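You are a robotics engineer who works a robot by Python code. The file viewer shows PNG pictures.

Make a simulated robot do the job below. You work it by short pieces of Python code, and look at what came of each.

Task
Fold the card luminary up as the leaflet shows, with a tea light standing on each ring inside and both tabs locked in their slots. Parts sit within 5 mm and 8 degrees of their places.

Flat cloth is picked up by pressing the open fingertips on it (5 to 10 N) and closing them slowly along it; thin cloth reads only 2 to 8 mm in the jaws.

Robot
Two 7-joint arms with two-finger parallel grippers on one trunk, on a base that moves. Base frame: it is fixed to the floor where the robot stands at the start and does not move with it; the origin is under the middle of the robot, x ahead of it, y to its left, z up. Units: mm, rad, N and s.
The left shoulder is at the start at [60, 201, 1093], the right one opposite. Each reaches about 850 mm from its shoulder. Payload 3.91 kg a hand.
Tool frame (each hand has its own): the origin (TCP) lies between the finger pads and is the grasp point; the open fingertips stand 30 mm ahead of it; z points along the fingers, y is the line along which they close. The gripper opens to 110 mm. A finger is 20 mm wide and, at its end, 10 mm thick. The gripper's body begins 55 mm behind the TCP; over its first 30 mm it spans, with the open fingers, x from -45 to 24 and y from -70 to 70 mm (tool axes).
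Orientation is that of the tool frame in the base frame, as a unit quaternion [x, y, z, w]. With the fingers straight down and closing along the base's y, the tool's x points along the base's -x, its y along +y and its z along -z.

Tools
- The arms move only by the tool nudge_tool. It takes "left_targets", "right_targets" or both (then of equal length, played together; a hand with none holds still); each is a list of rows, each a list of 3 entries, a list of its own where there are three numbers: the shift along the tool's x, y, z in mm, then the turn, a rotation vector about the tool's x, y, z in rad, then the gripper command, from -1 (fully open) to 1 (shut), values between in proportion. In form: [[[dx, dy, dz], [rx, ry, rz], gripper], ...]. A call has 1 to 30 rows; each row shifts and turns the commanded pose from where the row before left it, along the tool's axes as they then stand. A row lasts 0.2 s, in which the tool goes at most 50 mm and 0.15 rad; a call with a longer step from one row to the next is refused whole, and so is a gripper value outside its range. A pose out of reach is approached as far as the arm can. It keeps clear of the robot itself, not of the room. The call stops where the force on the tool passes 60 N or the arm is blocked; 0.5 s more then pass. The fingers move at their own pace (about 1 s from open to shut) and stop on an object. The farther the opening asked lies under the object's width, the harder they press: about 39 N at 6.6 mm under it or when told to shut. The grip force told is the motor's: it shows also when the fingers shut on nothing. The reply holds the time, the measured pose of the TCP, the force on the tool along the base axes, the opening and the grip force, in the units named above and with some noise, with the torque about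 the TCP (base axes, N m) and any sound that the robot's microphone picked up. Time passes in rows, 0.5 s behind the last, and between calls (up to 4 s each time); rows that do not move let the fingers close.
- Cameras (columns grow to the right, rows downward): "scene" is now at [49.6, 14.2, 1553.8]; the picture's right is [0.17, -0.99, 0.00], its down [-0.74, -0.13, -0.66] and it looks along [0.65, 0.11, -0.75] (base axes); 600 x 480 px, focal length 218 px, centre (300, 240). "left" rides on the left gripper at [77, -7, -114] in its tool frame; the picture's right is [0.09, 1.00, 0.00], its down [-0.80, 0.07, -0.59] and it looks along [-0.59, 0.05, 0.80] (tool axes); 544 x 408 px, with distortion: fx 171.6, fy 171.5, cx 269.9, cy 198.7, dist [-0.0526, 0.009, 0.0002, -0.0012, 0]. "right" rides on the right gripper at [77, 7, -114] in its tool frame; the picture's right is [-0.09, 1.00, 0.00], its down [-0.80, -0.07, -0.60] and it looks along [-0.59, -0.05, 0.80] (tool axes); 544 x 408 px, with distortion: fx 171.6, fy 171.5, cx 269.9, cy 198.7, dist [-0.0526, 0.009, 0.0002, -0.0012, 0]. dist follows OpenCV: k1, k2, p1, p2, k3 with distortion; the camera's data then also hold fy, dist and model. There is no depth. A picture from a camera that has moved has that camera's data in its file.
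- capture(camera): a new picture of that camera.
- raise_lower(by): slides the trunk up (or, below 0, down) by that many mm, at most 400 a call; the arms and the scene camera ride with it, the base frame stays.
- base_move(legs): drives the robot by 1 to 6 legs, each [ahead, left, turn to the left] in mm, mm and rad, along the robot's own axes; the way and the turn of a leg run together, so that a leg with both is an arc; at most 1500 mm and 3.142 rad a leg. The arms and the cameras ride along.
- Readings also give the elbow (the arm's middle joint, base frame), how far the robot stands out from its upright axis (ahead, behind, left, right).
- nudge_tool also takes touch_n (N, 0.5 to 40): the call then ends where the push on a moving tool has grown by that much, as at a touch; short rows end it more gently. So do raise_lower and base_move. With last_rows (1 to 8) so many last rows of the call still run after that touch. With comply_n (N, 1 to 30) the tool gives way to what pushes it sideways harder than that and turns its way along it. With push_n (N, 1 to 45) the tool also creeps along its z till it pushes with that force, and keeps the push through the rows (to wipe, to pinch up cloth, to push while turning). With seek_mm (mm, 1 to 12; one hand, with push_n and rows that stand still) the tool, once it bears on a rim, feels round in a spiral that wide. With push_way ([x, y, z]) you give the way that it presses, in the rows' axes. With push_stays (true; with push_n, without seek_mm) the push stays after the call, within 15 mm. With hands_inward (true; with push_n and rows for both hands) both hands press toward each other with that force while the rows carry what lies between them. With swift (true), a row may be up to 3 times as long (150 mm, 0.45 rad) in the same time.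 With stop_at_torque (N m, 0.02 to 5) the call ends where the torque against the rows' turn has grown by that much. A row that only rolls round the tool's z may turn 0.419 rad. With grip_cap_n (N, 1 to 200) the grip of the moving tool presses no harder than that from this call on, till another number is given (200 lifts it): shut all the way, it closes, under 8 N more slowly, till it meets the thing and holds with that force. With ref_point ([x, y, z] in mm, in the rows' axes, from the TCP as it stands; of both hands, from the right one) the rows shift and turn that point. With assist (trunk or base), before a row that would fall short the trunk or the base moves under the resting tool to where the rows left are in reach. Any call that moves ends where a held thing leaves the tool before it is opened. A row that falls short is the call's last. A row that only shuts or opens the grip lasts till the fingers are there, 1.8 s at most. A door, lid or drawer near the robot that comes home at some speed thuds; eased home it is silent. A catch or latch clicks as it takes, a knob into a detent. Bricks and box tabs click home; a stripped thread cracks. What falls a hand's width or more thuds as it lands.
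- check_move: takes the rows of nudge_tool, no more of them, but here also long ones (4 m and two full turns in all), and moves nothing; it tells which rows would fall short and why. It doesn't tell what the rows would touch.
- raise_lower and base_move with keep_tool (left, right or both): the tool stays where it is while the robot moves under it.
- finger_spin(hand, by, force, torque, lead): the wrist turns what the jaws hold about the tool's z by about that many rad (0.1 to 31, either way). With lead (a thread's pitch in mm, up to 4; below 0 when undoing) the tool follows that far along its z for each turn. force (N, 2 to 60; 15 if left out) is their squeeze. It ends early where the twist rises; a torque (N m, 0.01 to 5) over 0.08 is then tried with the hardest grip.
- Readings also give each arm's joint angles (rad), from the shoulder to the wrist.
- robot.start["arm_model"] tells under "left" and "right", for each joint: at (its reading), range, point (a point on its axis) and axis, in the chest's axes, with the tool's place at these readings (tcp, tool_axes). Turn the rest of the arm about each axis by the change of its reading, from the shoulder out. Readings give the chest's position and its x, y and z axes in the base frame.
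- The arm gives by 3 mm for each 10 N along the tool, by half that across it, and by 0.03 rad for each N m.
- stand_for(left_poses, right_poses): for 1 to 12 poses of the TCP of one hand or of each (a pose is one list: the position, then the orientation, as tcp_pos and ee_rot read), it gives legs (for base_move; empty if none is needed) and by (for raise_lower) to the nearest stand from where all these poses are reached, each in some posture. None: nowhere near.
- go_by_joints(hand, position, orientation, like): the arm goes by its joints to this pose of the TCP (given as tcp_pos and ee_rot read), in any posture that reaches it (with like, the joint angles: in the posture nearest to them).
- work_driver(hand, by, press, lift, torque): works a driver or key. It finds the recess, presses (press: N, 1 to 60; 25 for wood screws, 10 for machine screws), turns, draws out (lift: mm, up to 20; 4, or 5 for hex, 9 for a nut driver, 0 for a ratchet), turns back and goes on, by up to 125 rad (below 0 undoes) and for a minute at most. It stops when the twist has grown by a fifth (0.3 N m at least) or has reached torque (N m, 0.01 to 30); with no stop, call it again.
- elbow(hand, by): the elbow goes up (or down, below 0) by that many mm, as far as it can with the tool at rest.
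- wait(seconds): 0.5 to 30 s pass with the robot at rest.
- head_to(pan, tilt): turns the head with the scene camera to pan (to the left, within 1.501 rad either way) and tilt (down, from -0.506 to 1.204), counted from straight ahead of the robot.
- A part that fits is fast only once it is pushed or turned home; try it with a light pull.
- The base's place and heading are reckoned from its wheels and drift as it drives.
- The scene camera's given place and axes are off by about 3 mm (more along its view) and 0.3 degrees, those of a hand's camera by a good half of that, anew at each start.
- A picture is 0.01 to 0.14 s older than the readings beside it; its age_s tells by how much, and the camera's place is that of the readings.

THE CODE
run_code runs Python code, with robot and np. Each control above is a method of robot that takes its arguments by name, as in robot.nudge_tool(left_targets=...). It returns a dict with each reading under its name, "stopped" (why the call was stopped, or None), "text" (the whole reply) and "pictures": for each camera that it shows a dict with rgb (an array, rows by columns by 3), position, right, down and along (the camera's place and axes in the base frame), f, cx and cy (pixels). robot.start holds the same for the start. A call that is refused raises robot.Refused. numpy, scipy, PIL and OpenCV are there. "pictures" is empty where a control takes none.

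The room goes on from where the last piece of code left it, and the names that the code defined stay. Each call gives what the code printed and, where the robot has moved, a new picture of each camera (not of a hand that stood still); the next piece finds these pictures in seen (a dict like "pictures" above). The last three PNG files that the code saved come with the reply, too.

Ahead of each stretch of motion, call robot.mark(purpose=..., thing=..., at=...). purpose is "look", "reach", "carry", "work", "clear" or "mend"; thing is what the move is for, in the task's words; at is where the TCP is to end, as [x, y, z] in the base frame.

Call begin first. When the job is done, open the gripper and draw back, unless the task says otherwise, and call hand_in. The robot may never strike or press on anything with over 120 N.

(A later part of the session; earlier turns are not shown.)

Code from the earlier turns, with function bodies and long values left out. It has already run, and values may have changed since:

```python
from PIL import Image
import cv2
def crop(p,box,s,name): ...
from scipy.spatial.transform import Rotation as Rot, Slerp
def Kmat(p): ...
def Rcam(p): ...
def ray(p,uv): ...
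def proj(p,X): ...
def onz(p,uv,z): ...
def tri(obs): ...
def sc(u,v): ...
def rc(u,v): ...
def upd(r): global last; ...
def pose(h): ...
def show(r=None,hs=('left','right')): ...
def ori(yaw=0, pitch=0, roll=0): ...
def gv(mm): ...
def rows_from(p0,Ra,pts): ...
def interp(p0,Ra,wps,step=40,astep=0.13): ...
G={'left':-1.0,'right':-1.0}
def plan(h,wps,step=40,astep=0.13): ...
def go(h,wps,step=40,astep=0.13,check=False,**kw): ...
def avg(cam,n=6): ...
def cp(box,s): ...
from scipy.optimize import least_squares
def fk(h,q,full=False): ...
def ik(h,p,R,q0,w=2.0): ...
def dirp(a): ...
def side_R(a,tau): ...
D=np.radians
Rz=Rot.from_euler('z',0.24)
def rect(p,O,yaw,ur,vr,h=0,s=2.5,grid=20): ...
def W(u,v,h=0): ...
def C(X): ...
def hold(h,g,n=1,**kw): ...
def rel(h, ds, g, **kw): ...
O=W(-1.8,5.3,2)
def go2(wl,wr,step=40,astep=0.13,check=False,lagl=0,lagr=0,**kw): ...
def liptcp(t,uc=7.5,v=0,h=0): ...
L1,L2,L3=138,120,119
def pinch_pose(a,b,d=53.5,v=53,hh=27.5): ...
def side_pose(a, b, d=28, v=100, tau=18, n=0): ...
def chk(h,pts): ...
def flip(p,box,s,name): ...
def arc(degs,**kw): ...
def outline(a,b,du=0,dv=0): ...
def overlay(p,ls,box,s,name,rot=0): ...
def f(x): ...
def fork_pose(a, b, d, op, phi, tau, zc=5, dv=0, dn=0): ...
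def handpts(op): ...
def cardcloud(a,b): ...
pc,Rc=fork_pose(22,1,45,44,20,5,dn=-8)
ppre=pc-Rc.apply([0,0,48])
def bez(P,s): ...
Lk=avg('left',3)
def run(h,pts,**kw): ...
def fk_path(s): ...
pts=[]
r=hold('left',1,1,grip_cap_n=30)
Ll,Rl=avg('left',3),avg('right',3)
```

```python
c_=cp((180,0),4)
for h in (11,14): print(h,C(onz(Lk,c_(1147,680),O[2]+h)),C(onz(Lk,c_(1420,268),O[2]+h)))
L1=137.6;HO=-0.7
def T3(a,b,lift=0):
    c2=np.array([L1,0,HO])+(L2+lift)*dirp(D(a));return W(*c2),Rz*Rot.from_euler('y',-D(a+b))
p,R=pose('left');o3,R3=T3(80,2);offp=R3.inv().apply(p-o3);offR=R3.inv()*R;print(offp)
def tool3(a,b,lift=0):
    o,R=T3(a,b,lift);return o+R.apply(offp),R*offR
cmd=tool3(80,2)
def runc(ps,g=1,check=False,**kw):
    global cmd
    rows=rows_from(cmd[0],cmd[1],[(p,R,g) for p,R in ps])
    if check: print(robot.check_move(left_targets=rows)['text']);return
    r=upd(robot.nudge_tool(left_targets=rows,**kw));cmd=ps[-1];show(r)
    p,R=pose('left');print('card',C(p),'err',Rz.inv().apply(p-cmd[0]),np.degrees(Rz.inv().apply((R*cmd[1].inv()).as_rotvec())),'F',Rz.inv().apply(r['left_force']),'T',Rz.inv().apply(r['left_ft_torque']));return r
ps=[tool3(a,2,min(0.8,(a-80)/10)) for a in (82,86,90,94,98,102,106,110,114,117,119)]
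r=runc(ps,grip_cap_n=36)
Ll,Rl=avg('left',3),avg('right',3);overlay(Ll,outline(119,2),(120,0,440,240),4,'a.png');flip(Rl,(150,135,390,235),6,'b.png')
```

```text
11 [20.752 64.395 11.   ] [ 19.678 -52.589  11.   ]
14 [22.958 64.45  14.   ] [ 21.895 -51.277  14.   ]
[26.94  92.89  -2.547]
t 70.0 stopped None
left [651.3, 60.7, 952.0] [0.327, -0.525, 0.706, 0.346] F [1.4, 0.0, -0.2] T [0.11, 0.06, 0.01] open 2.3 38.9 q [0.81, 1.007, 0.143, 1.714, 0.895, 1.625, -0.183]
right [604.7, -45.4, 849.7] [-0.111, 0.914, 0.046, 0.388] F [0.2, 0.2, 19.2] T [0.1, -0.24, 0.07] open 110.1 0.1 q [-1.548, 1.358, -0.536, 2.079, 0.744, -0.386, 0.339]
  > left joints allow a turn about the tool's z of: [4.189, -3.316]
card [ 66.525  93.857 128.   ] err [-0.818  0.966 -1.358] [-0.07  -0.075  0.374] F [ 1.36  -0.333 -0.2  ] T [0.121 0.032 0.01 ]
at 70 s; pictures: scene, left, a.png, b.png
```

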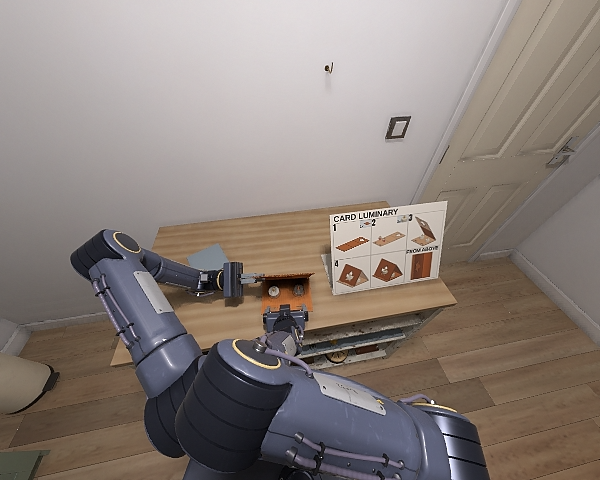

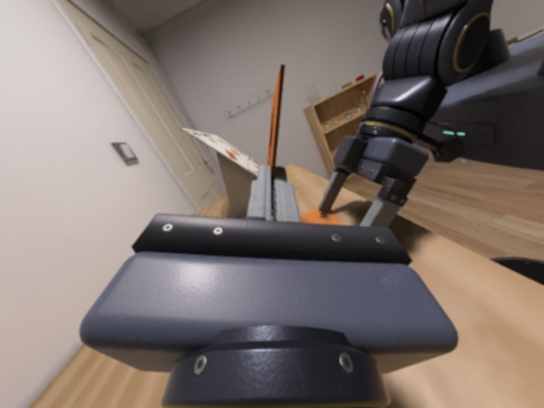

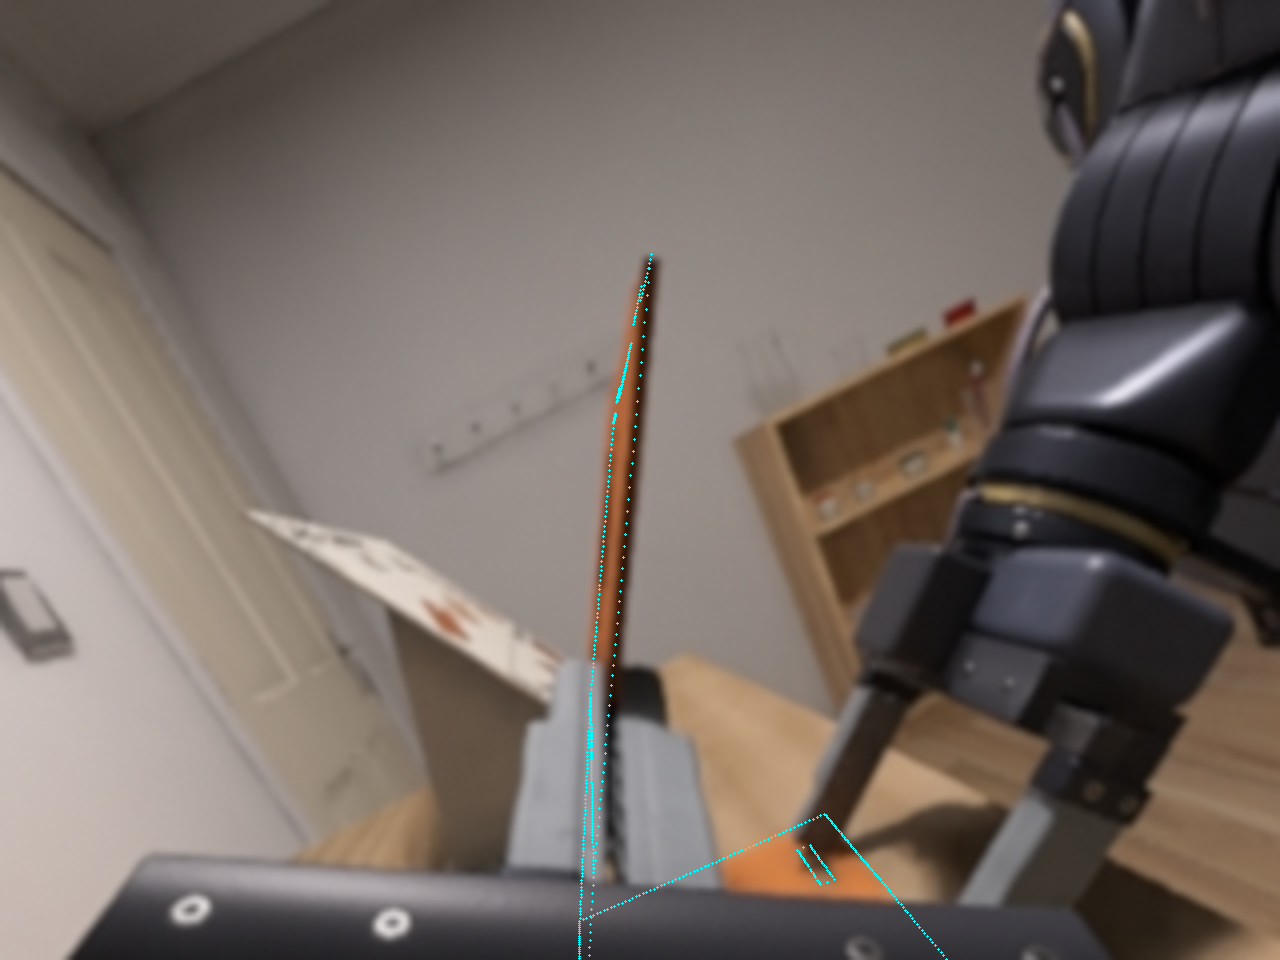

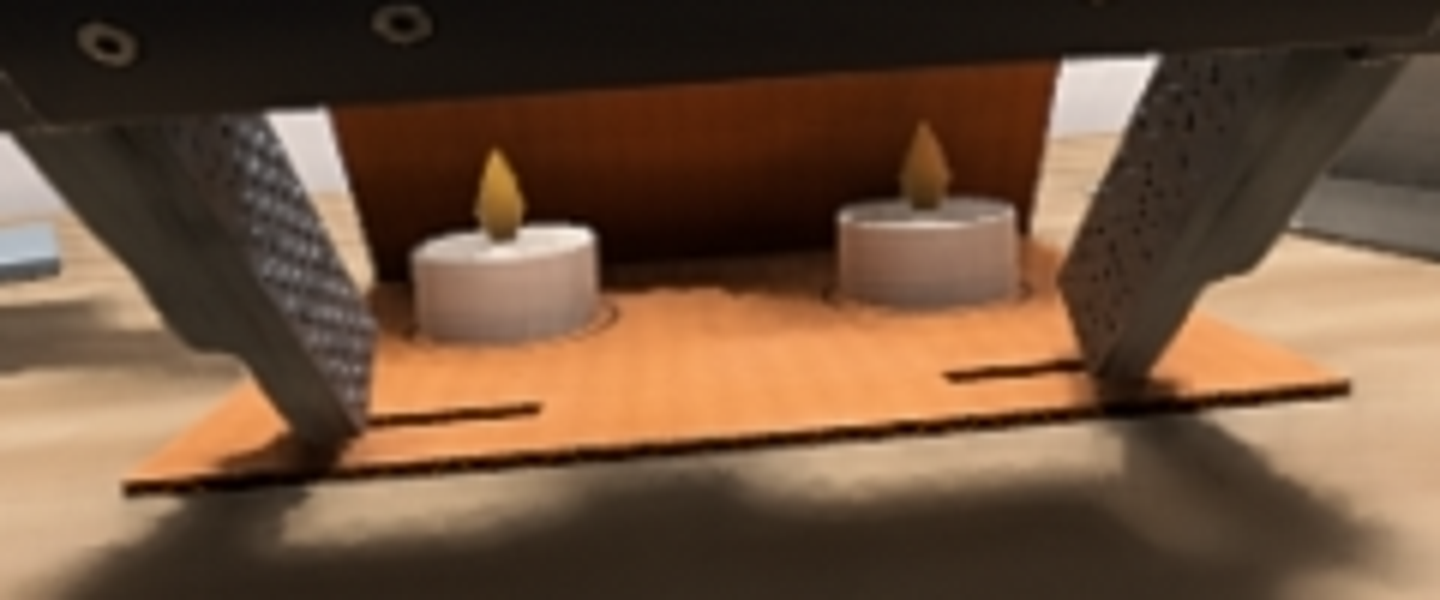

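```python
robot.mark(purpose='work',thing='card luminary: fold the window panel down to the slots',at=list(tool3(120,120)[0]))
def aof(t): 
    s=np.clip((t-121)/(178-121),0,1);return 119-18*np.sin(s*np.pi/2)
ts=[124,129,135,141,147,153,159,165,170]
for t in ts+[176,182,200,225]: print(t,round(aof(t),1),np.array([L1,0,HO])+L2*dirp(D(aof(t)))+119.3*dirp(D(t)))
ps=[tool3(aof(t),t-aof(t),0.8) for t in ts]
runc(ps+[tool3(101,100),tool3(101,124),tool3(120,120)],check=True)
r=runc(ps)
Ll,Rl=avg('left',3),avg('right',3);overlay(Ll,outline(aof(170),170-aof(170)),(160,0,480,240),4,'a.png');flip(Rl,(150,135,390,235),6,'b.png')
```

```text
124 117.5 [ 15.453   0.    204.632]
129 115.1 [ 11.687   0.    200.714]
135 112.2 [  7.85    0.    194.741]
141 109.6 [  4.684   0.    187.443]
147 107.2 [  2.105   0.    178.922]
153 105.1 [  0.031   0.    169.315]
159 103.4 [ -1.609   0.    158.781]
165 102.1 [ -2.877   0.    147.492]
170 101.4 [ -3.68    0.    137.634]
176 101.0 [ -4.363   0.    125.406]
182 101.0 [ -4.524   0.    112.932]
200 101.0 [ 2.598  0.    76.292]
225 101.0 [30.345  0.    32.737]
every row is in reach
t 72.2 stopped None
left [670.1, 65.7, 950.2] [0.052, -0.686, 0.721, 0.074] F [-0.3, -1.7, -1.1] T [-0.1, 0.19, -0.03] open 2.3 38.9 q [0.815, 0.977, 0.258, 1.6, 0.712, 1.538, -0.822]
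right [604.7, -45.2, 850.0] [-0.111, 0.914, 0.047, 0.388] F [0.0, -0.3, 19.6] T [0.04, -0.24, 0.09] open 110.1 0.1 q [-1.55, 1.358, -0.538, 2.077, 0.745, -0.384, 0.339]
  > left joints allow a turn about the tool's z of: [3.491, -4.189]
card [ 85.975  94.245 126.2  ] err [-1.586  1.354  1.312] [-0.104  0.517  0.321] F [-0.695 -1.58  -1.1  ] T [-0.052  0.208 -0.03 ]
at 72 s; pictures: scene, left, a.png, b.png
```

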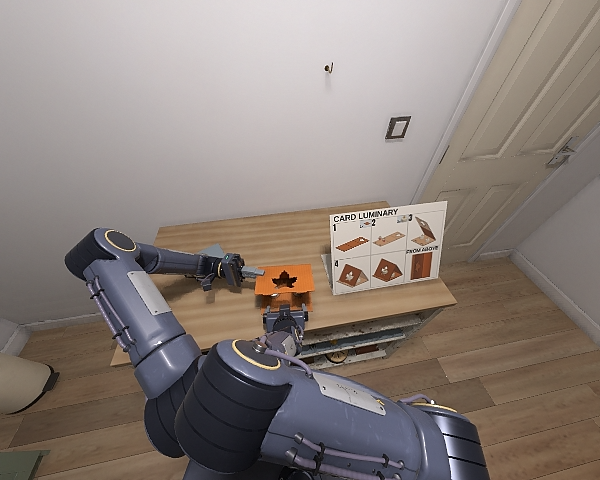

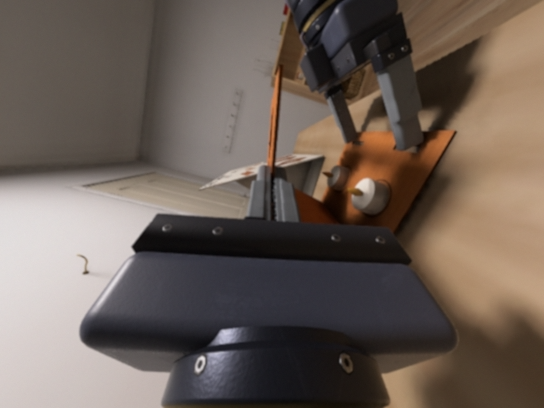

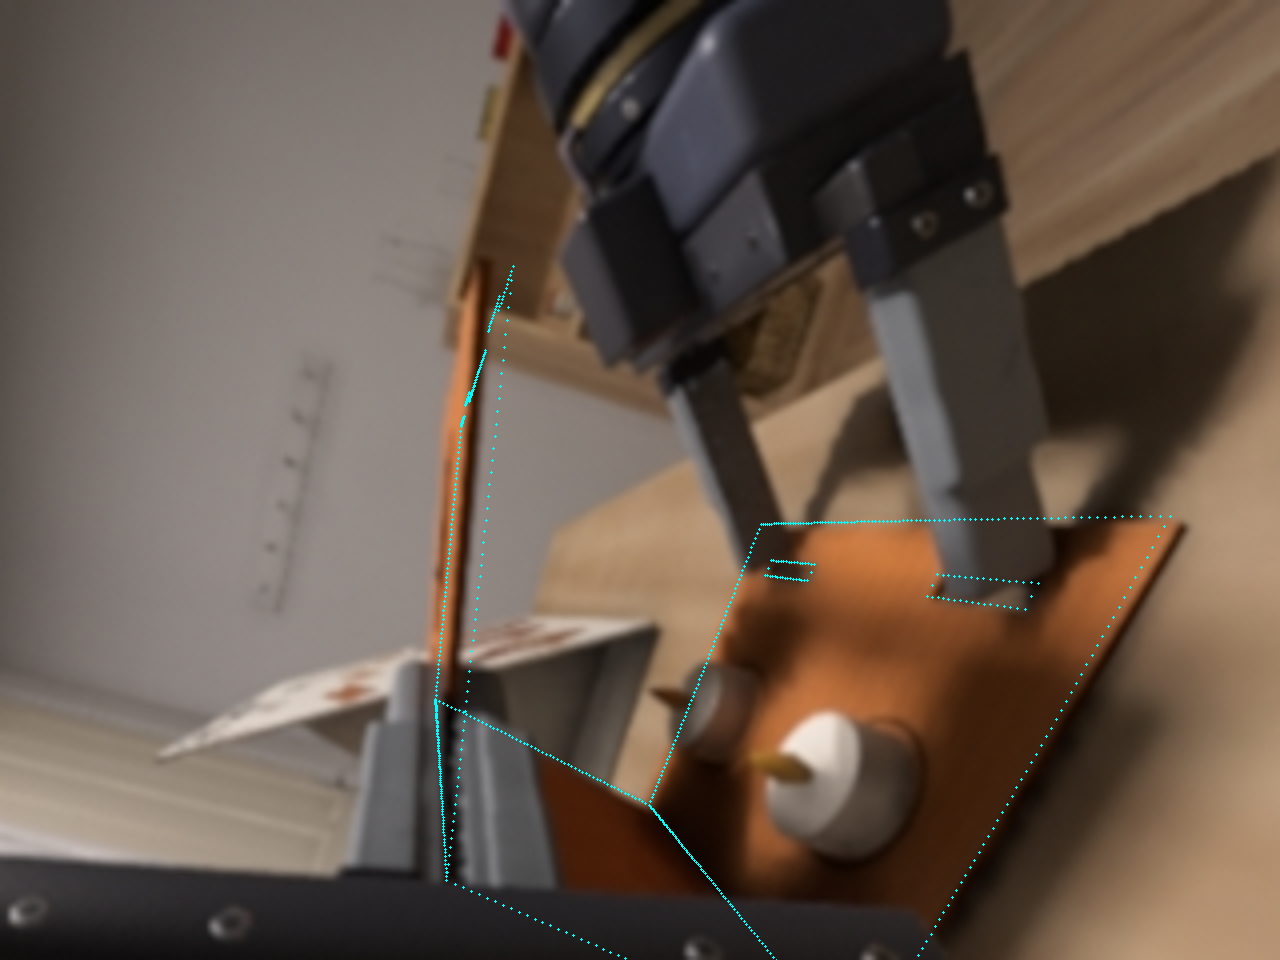

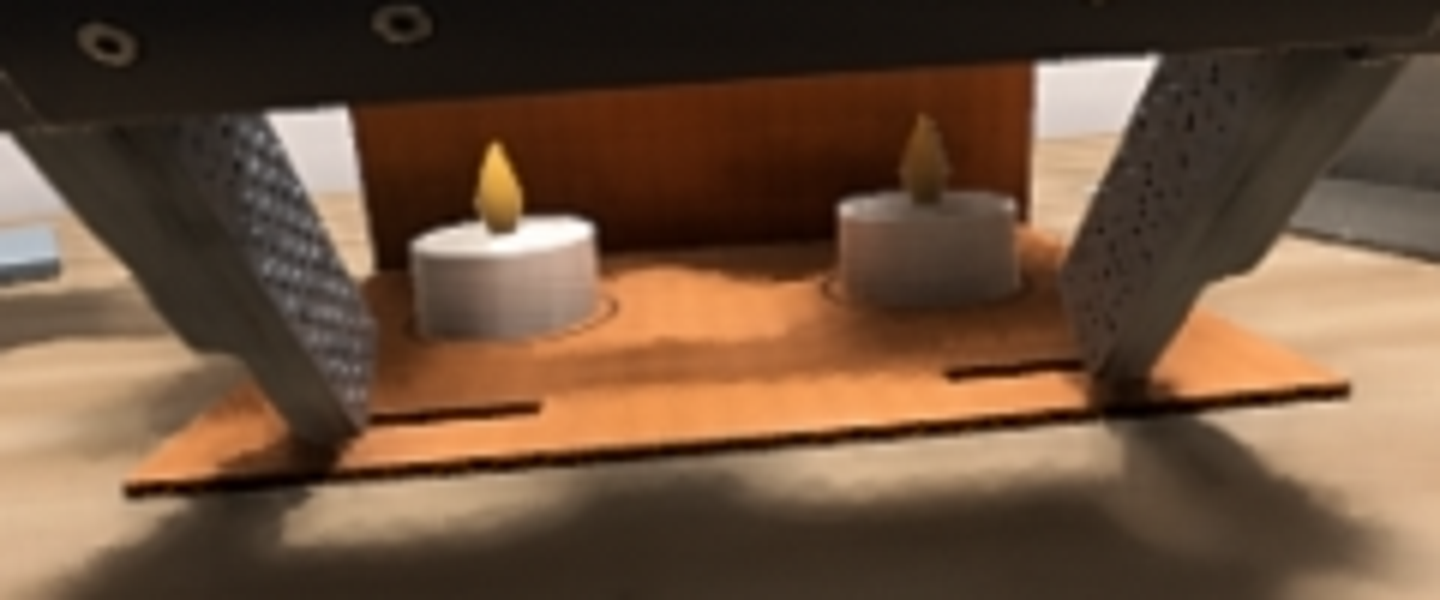

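```python
def onv(p,uv,v):
    o,d=ray(p,uv);o=C(o);d=Rz.inv().apply(d);return o+d*(v-o[1])/d[1]
c_=cp((160,0),4)
for v in (20,35): print(onv(Ll,c_(565,262),v),onv(Ll,c_(612,365),-v))
print('edge corner',onv(Ll,c_(487,262),91),'base corner',onv(Ll,c_(1178,522),91),'finger',onv(Ll,c_(958,605),66),onv(Ll,c_(748,575),-54))
```

```text
[-28.758  20.    123.745] [-20.67  -20.     97.186]
[-23.357  35.    124.986] [-24.701 -35.     94.528]
edge corner [  0.486  91.    142.165] base corner [ 0.766 91.    -1.277] finger [25.086 66.    15.73 ] [ 24.237 -54.     13.372]
at 72 s; pictures: none, as the robot has not moved
```

```python
ts=[173,178,184,190,196,202,208,214,219,223,226]
ps=[tool3(a,t-a,l) for t,a,l in zip(ts,np.linspace(101.2,102.5,11),np.linspace(0.4,-1.6,11))]
r=runc(ps)
Ll,Rl=avg('left',3),avg('right',3);overlay(Ll,outline(102.5,226-102.5),(200,10,440,190),5.5,'a.png');flip(Rl,(150,135,390,235),6,'b.png')
```

```text
t 74.8 stopped None
left [673.2, 65.3, 921.7] [0.278, 0.721, -0.581, 0.255] F [0.2, -1.8, -1.9] T [-0.15, 0.16, 0.07] open 2.3 38.6 q [0.935, 0.934, 0.428, 1.677, 0.538, 1.227, -1.672]
right [604.7, -45.3, 849.9] [-0.111, 0.913, 0.048, 0.389] F [-0.9, 0.9, 17.9] T [0.05, -0.26, 0.0] open 110.1 0.0 q [-1.548, 1.358, -0.538, 2.079, 0.745, -0.384, 0.339]
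  > left joints allow a turn about the tool's z of: [2.618, -5.061]
card [88.891 93.119 97.7  ] err [-2.537  0.229  0.416] [-0.089  0.024  0.043] F [-0.234 -1.796 -1.9  ] T [-0.108  0.191  0.07 ]
at 75 s; pictures: scene, left, a.png, b.png
```

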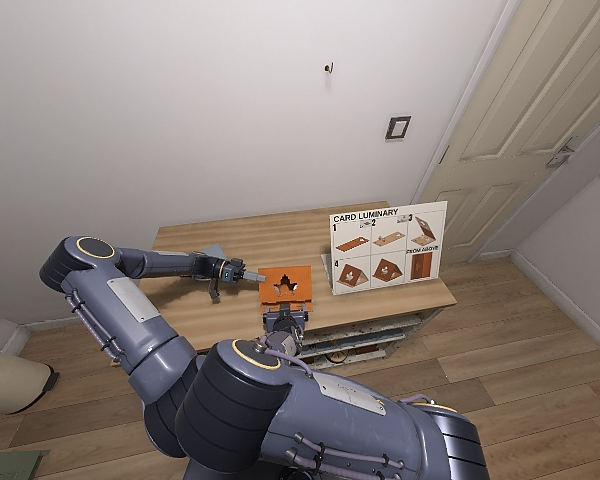

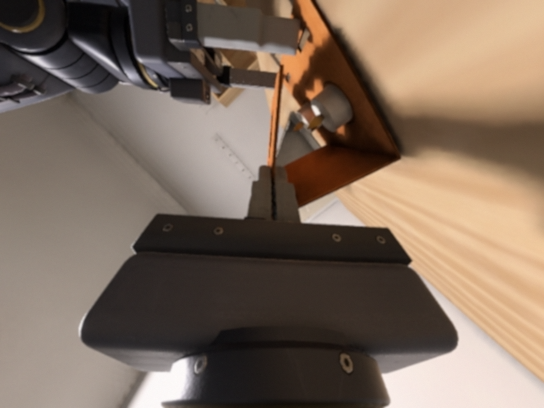

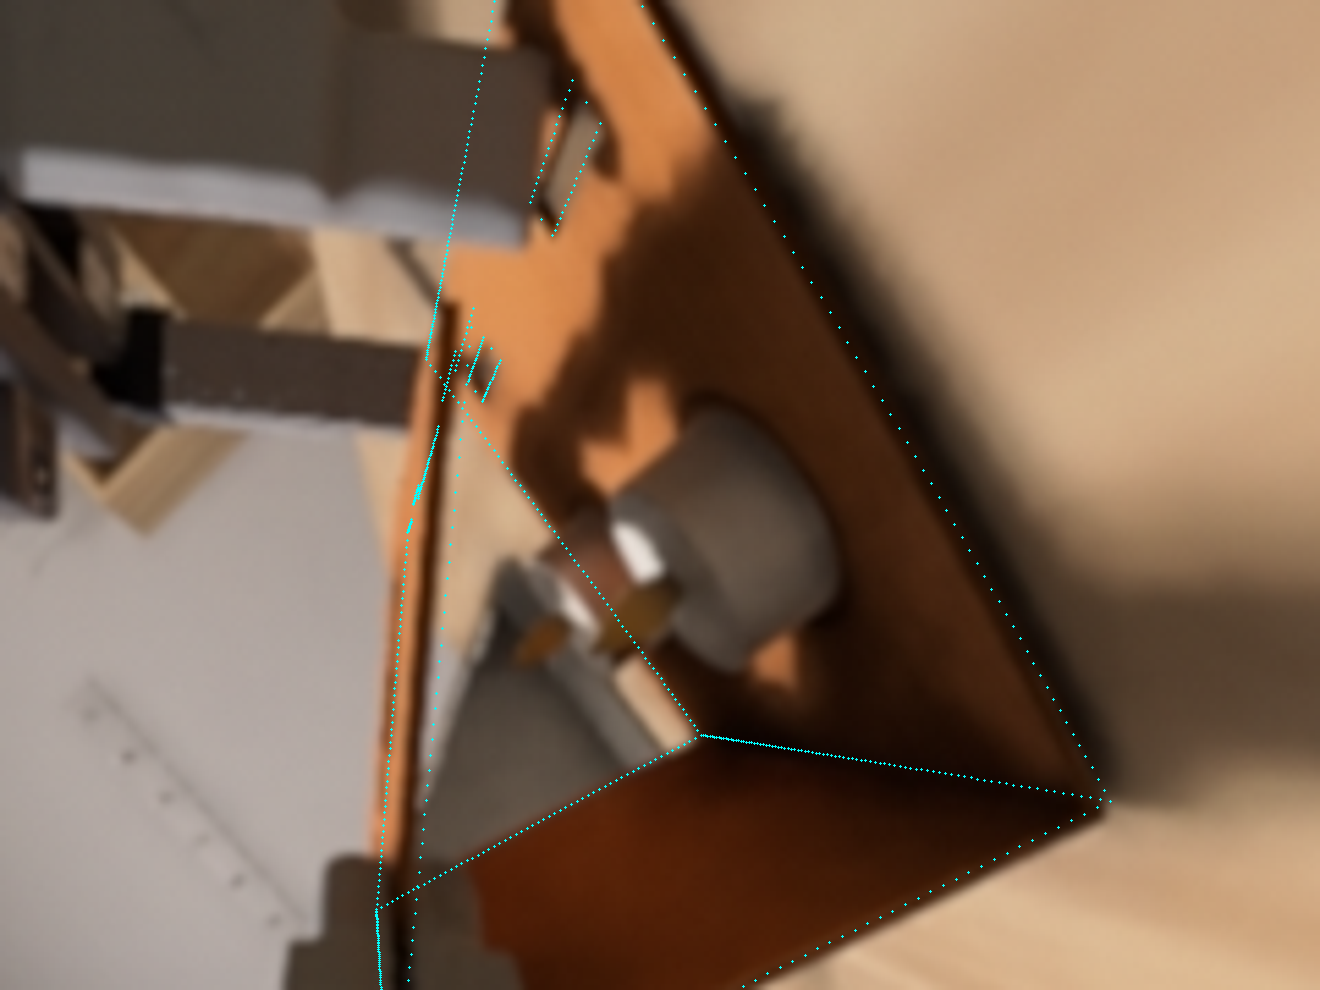

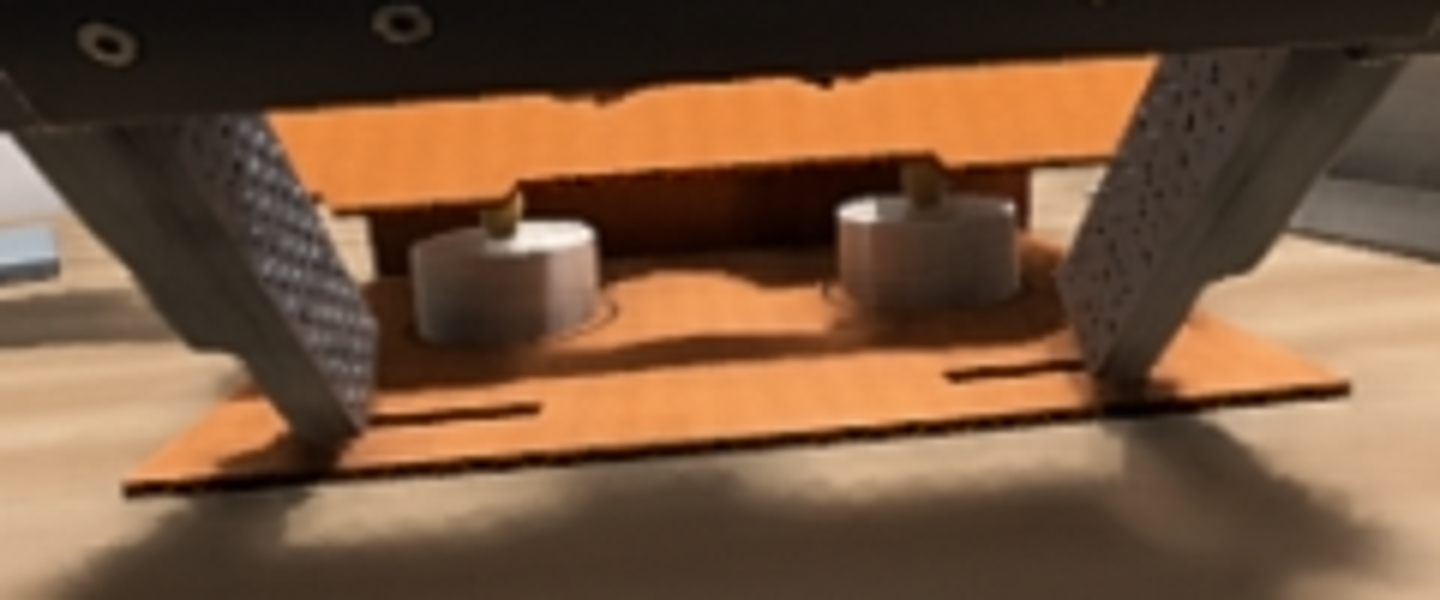

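```python
def sideview(p,v,ur,hr,s,name):
    us=np.arange(ur[0],ur[1],1/s);hs=np.arange(hr[1],hr[0],-1/s);U,H=np.meshgrid(us,hs)
    uv=proj(p,Rz.apply(np.c_[U.ravel(),np.full(U.size,v),H.ravel()])+O).reshape(U.shape+(2,)).astype(np.float32)
    im=cv2.remap(p['rgb'],uv[...,0],uv[...,1],cv2.INTER_CUBIC);im=(255*(im/255.)**0.65).astype(np.uint8)
    for u in range(int(np.ceil(ur[0]/10))*10,ur[1],10):
        x=int((u-ur[0])*s);cv2.putText(im,str(u),(x-8,12),0,0.45,(0,0,255),1)
        for h in range(int(np.ceil(hr[0]/10))*10,hr[1],10):
            y=int((hr[1]-h)*s);cv2.circle(im,(x,y),2,(0,0,255),-1);cv2.putText(im,str(h),(0,y+4),0,0.45,(0,0,255),1)
    Image.fromarray(im).save(name)
sideview(Ll,90.5,(-5,150),(-15,75),9,'a.png');sideview(Ll,67.5,(-5,65),(-15,50),14,'b.png')
c_=cp((200,10),5.5);print(onv(Ll,c_(450,302),90.5))
```

```text
[28.808 90.5   35.579]
at 75 s; pictures: a.png, b.png
```

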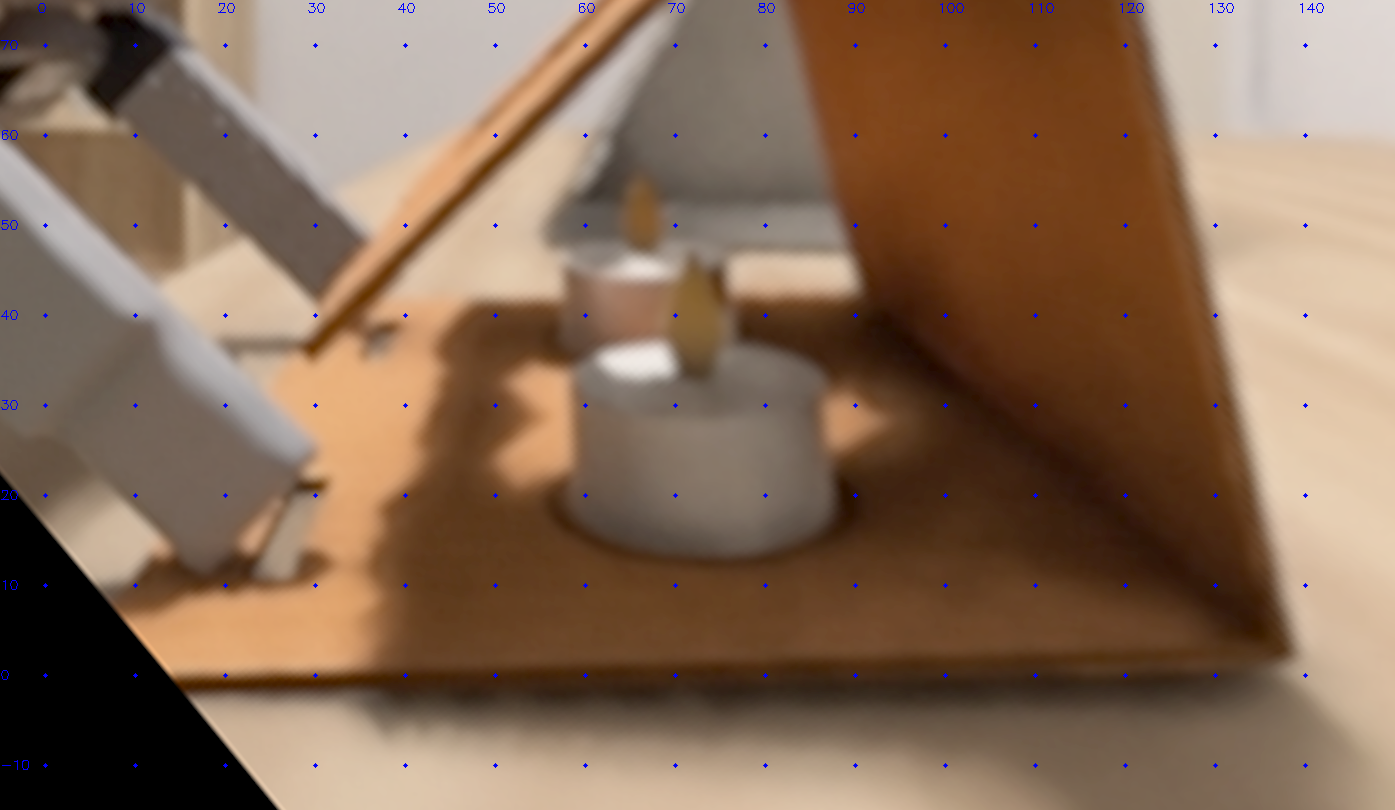

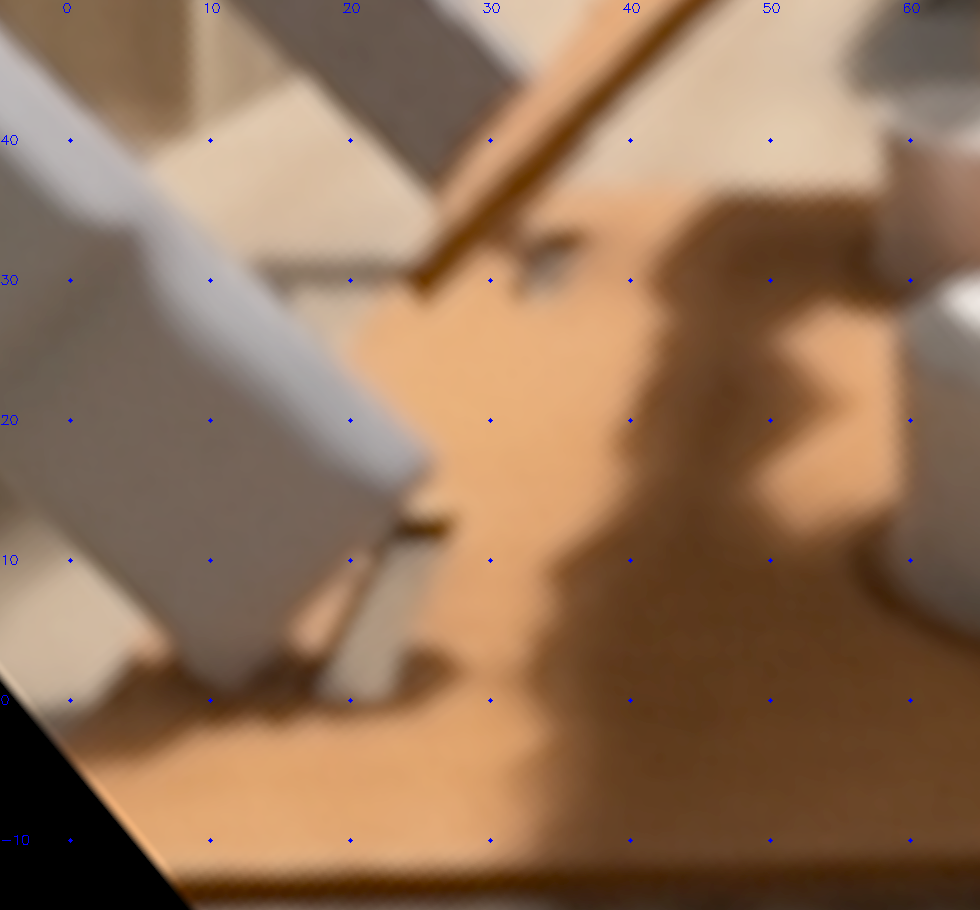

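```python
def tip(a,t,l): return (np.array([L1,0,HO])+(L2+l)*dirp(D(a))+119.3*dirp(D(t)))[[0,2]]
dif=np.array([26.8,33.3])-tip(102.5,226,-1.6)
def solve(uh,l):
    s=least_squares(lambda x:tip(x[0],x[1],l)+dif-np.array(uh),[112,236]);return s.x
ps=[]
for uh,l in (((27.8,30.5),-1.8),((29.5,26),-2.1),((30.8,21),-2.4),((30.8,16.5),-2.7),((29.5,12.5),-3),((27.5,9),-3.2),((25.5,6.5),-3.3),((24.5,5.5),-3.3)):
    a,t=solve(uh,l);ps.append(tool3(a,t-a,l));print(uh,round(a,1),round(t,1),C(ps[-1][0]+ps[-1][1].apply(handpts(3)))[:,2].min().round())
cur=(a,t,l)
r=runc(ps)
Ll,Rl=avg('left',3),avg('right',3);sideview(Ll,90.5,(-5,150),(-15,75),9,'a.png');sideview(Ll,66,(-5,65),(-15,50),14,'c.png');flip(Rl,(150,135,390,235),6,'b.png')
```

```text
(27.8, 30.5) 103.2 227.6 37.0
(29.5, 26) 104.5 230.2 36.0
(30.8, 21) 106.2 233.1 32.0
(30.8, 16.5) 108.4 235.5 29.0
(29.5, 12.5) 110.7 237.3 26.0
(27.5, 9) 113.1 238.7 23.0
(25.5, 6.5) 115.0 239.5 21.0
(24.5, 5.5) 115.8 239.8 20.0
t 76.7 stopped None
left [653.8, 61.4, 907.7] [0.35, 0.704, -0.522, 0.33] F [0.6, -0.1, -0.8] T [0.02, 0.12, 0.0] open 2.3 39.1 q [1.021, 0.927, 0.478, 1.785, 0.508, 1.096, -1.941]
right [604.7, -45.4, 849.8] [-0.11, 0.913, 0.047, 0.389] F [-0.3, 1.1, 18.6] T [0.04, -0.26, 0.07] open 110.1 0.1 q [-1.546, 1.358, -0.536, 2.079, 0.744, -0.386, 0.339]
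  > left joints allow a turn about the tool's z of: [2.269, -5.411]
card [69.12  93.942 83.7  ] err [-1.95   1.052  1.324] [ 0.056 -0.029  0.268] F [ 0.559 -0.24  -0.8  ] T [0.048 0.112 0.   ]
at 77 s; pictures: scene, left, a.png, c.png, b.png
```

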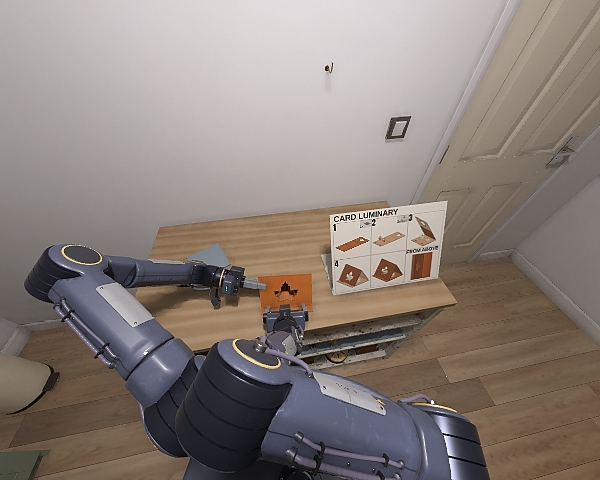

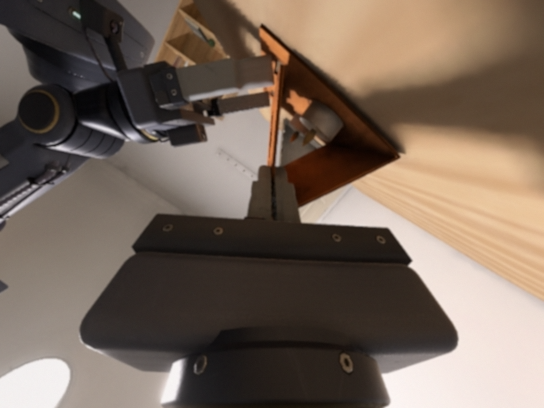

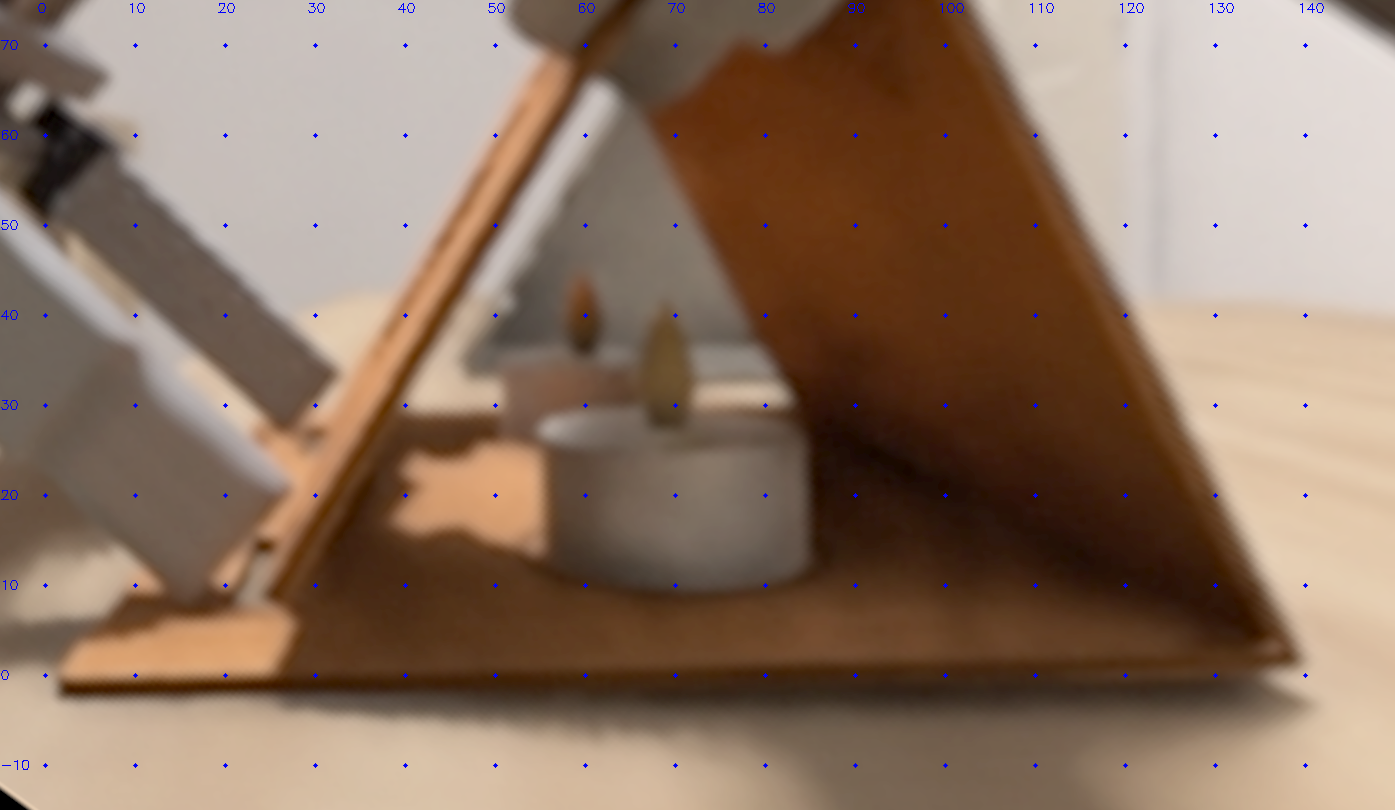

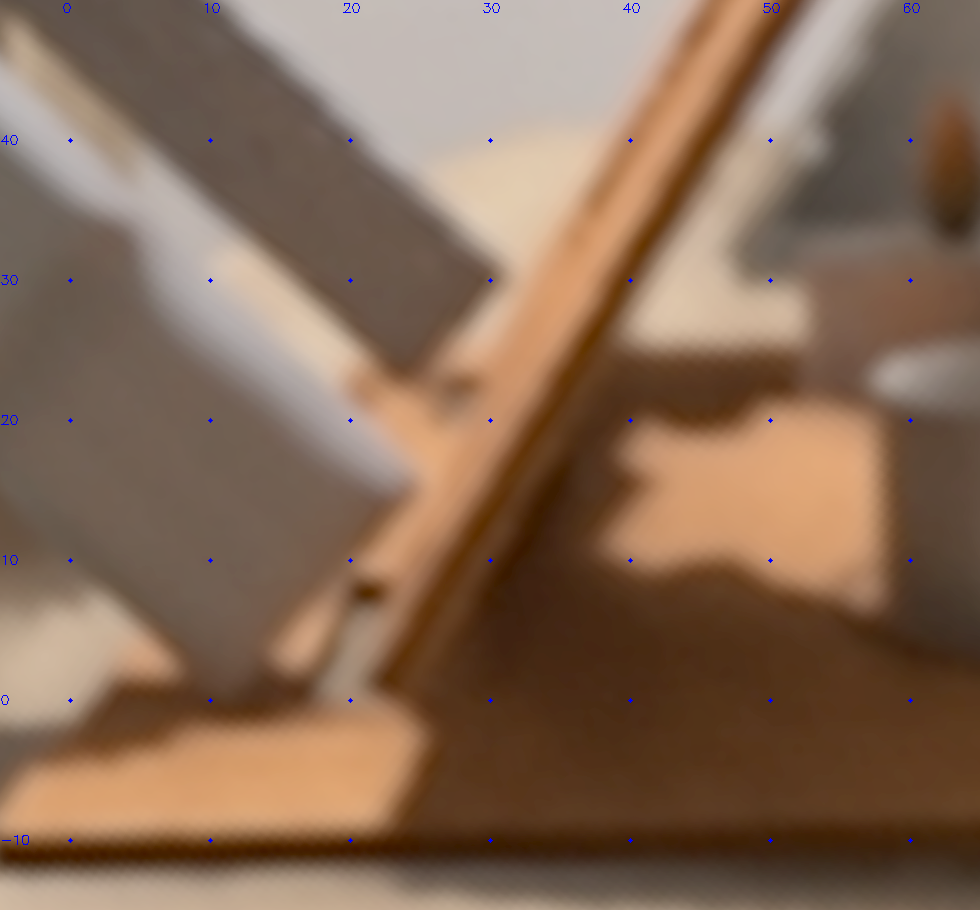

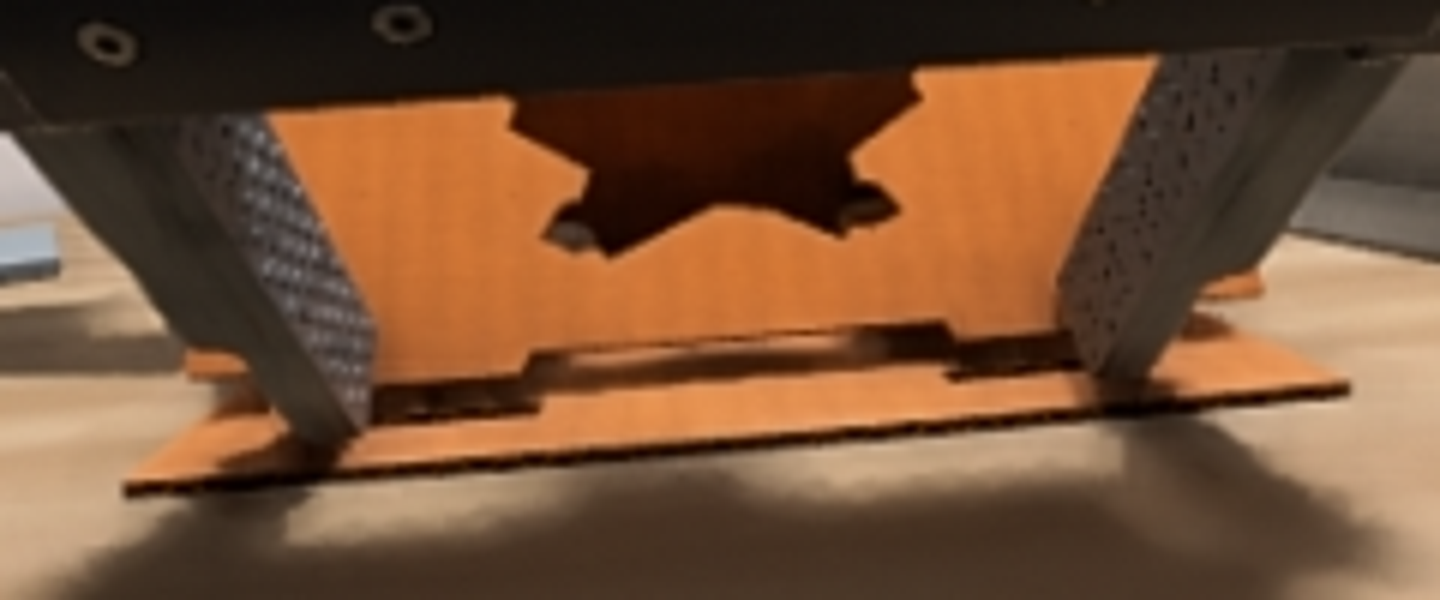

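```python
dif=np.array([24.8,5.5])-tip(*cur)
robot.mark(purpose='work',thing='card luminary: press both tabs into their slots',at=list(tool3(120,120,-5)[0]))
ps=[];sol=[]
for uh,l in (((23.3,4.3),-3.7),((21.9,3),-4.2),((21,1.8),-4.7),((20.3,0.6),-5.2),((19.7,-0.5),-5.6),((19.2,-1.5),-5.9),((18.8,-2.4),-6.1),((18.5,-3.2),-6.3)):
    a,t=solve(uh,l);ps.append(tool3(a,t-a,l));sol.append((a,t,l));print(uh,round(a,1),round(t,1),C(ps[-1][0]))
cur=sol[-1]
r=runc(ps)
Ll,Rl=avg('left',3),avg('right',3);sideview(Ll,90.5,(-5,150),(-15,75),9,'a.png');sideview(Ll,66,(-5,65),(-15,50),14,'c.png');flip(Rl,(150,135,390,235),6,'b.png')
```

```text
(23.3, 4.3) 116.7 239.8 [69.56  92.89  81.181]
(21.9, 3) 117.6 239.8 [68.146 92.89  79.889]
(21, 1.8) 118.3 239.9 [67.136 92.89  78.749]
(20.3, 0.6) 119.0 240.0 [66.263 92.89  77.643]
(19.7, -0.5) 119.6 240.2 [65.453 92.89  76.656]
(19.2, -1.5) 120.2 240.3 [64.701 92.89  75.791]
(18.8, -2.4) 120.7 240.5 [64.006 92.89  75.047]
(18.5, -3.2) 121.1 240.7 [63.444 92.89  74.386]
t 78.6 stopped None
left [647.7, 60.4, 900.4] [0.354, 0.702, -0.519, 0.334] F [3.6, -1.5, 9.5] T [0.11, 0.16, -0.03] open 2.3 39.1 q [1.035, 0.941, 0.476, 1.798, 0.501, 1.08, -1.974]
right [604.6, -45.9, 849.7] [-0.11, 0.914, 0.047, 0.388] F [-1.0, 1.0, 19.8] T [-0.01, -0.3, 0.0] open 110.1 0.1 q [-1.548, 1.36, -0.538, 2.079, 0.745, -0.384, 0.339]
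  > left joints allow a turn about the tool's z of: [2.269, -5.411]
  > heard: click, click
card [62.957 94.421 76.4  ] err [-0.487  1.531  2.014] [-0.018  0.141  0.218] F [ 3.14  -2.313  9.5  ] T [ 0.145  0.129 -0.03 ]
at 79 s; pictures: scene, left, a.png, c.png, b.png
```

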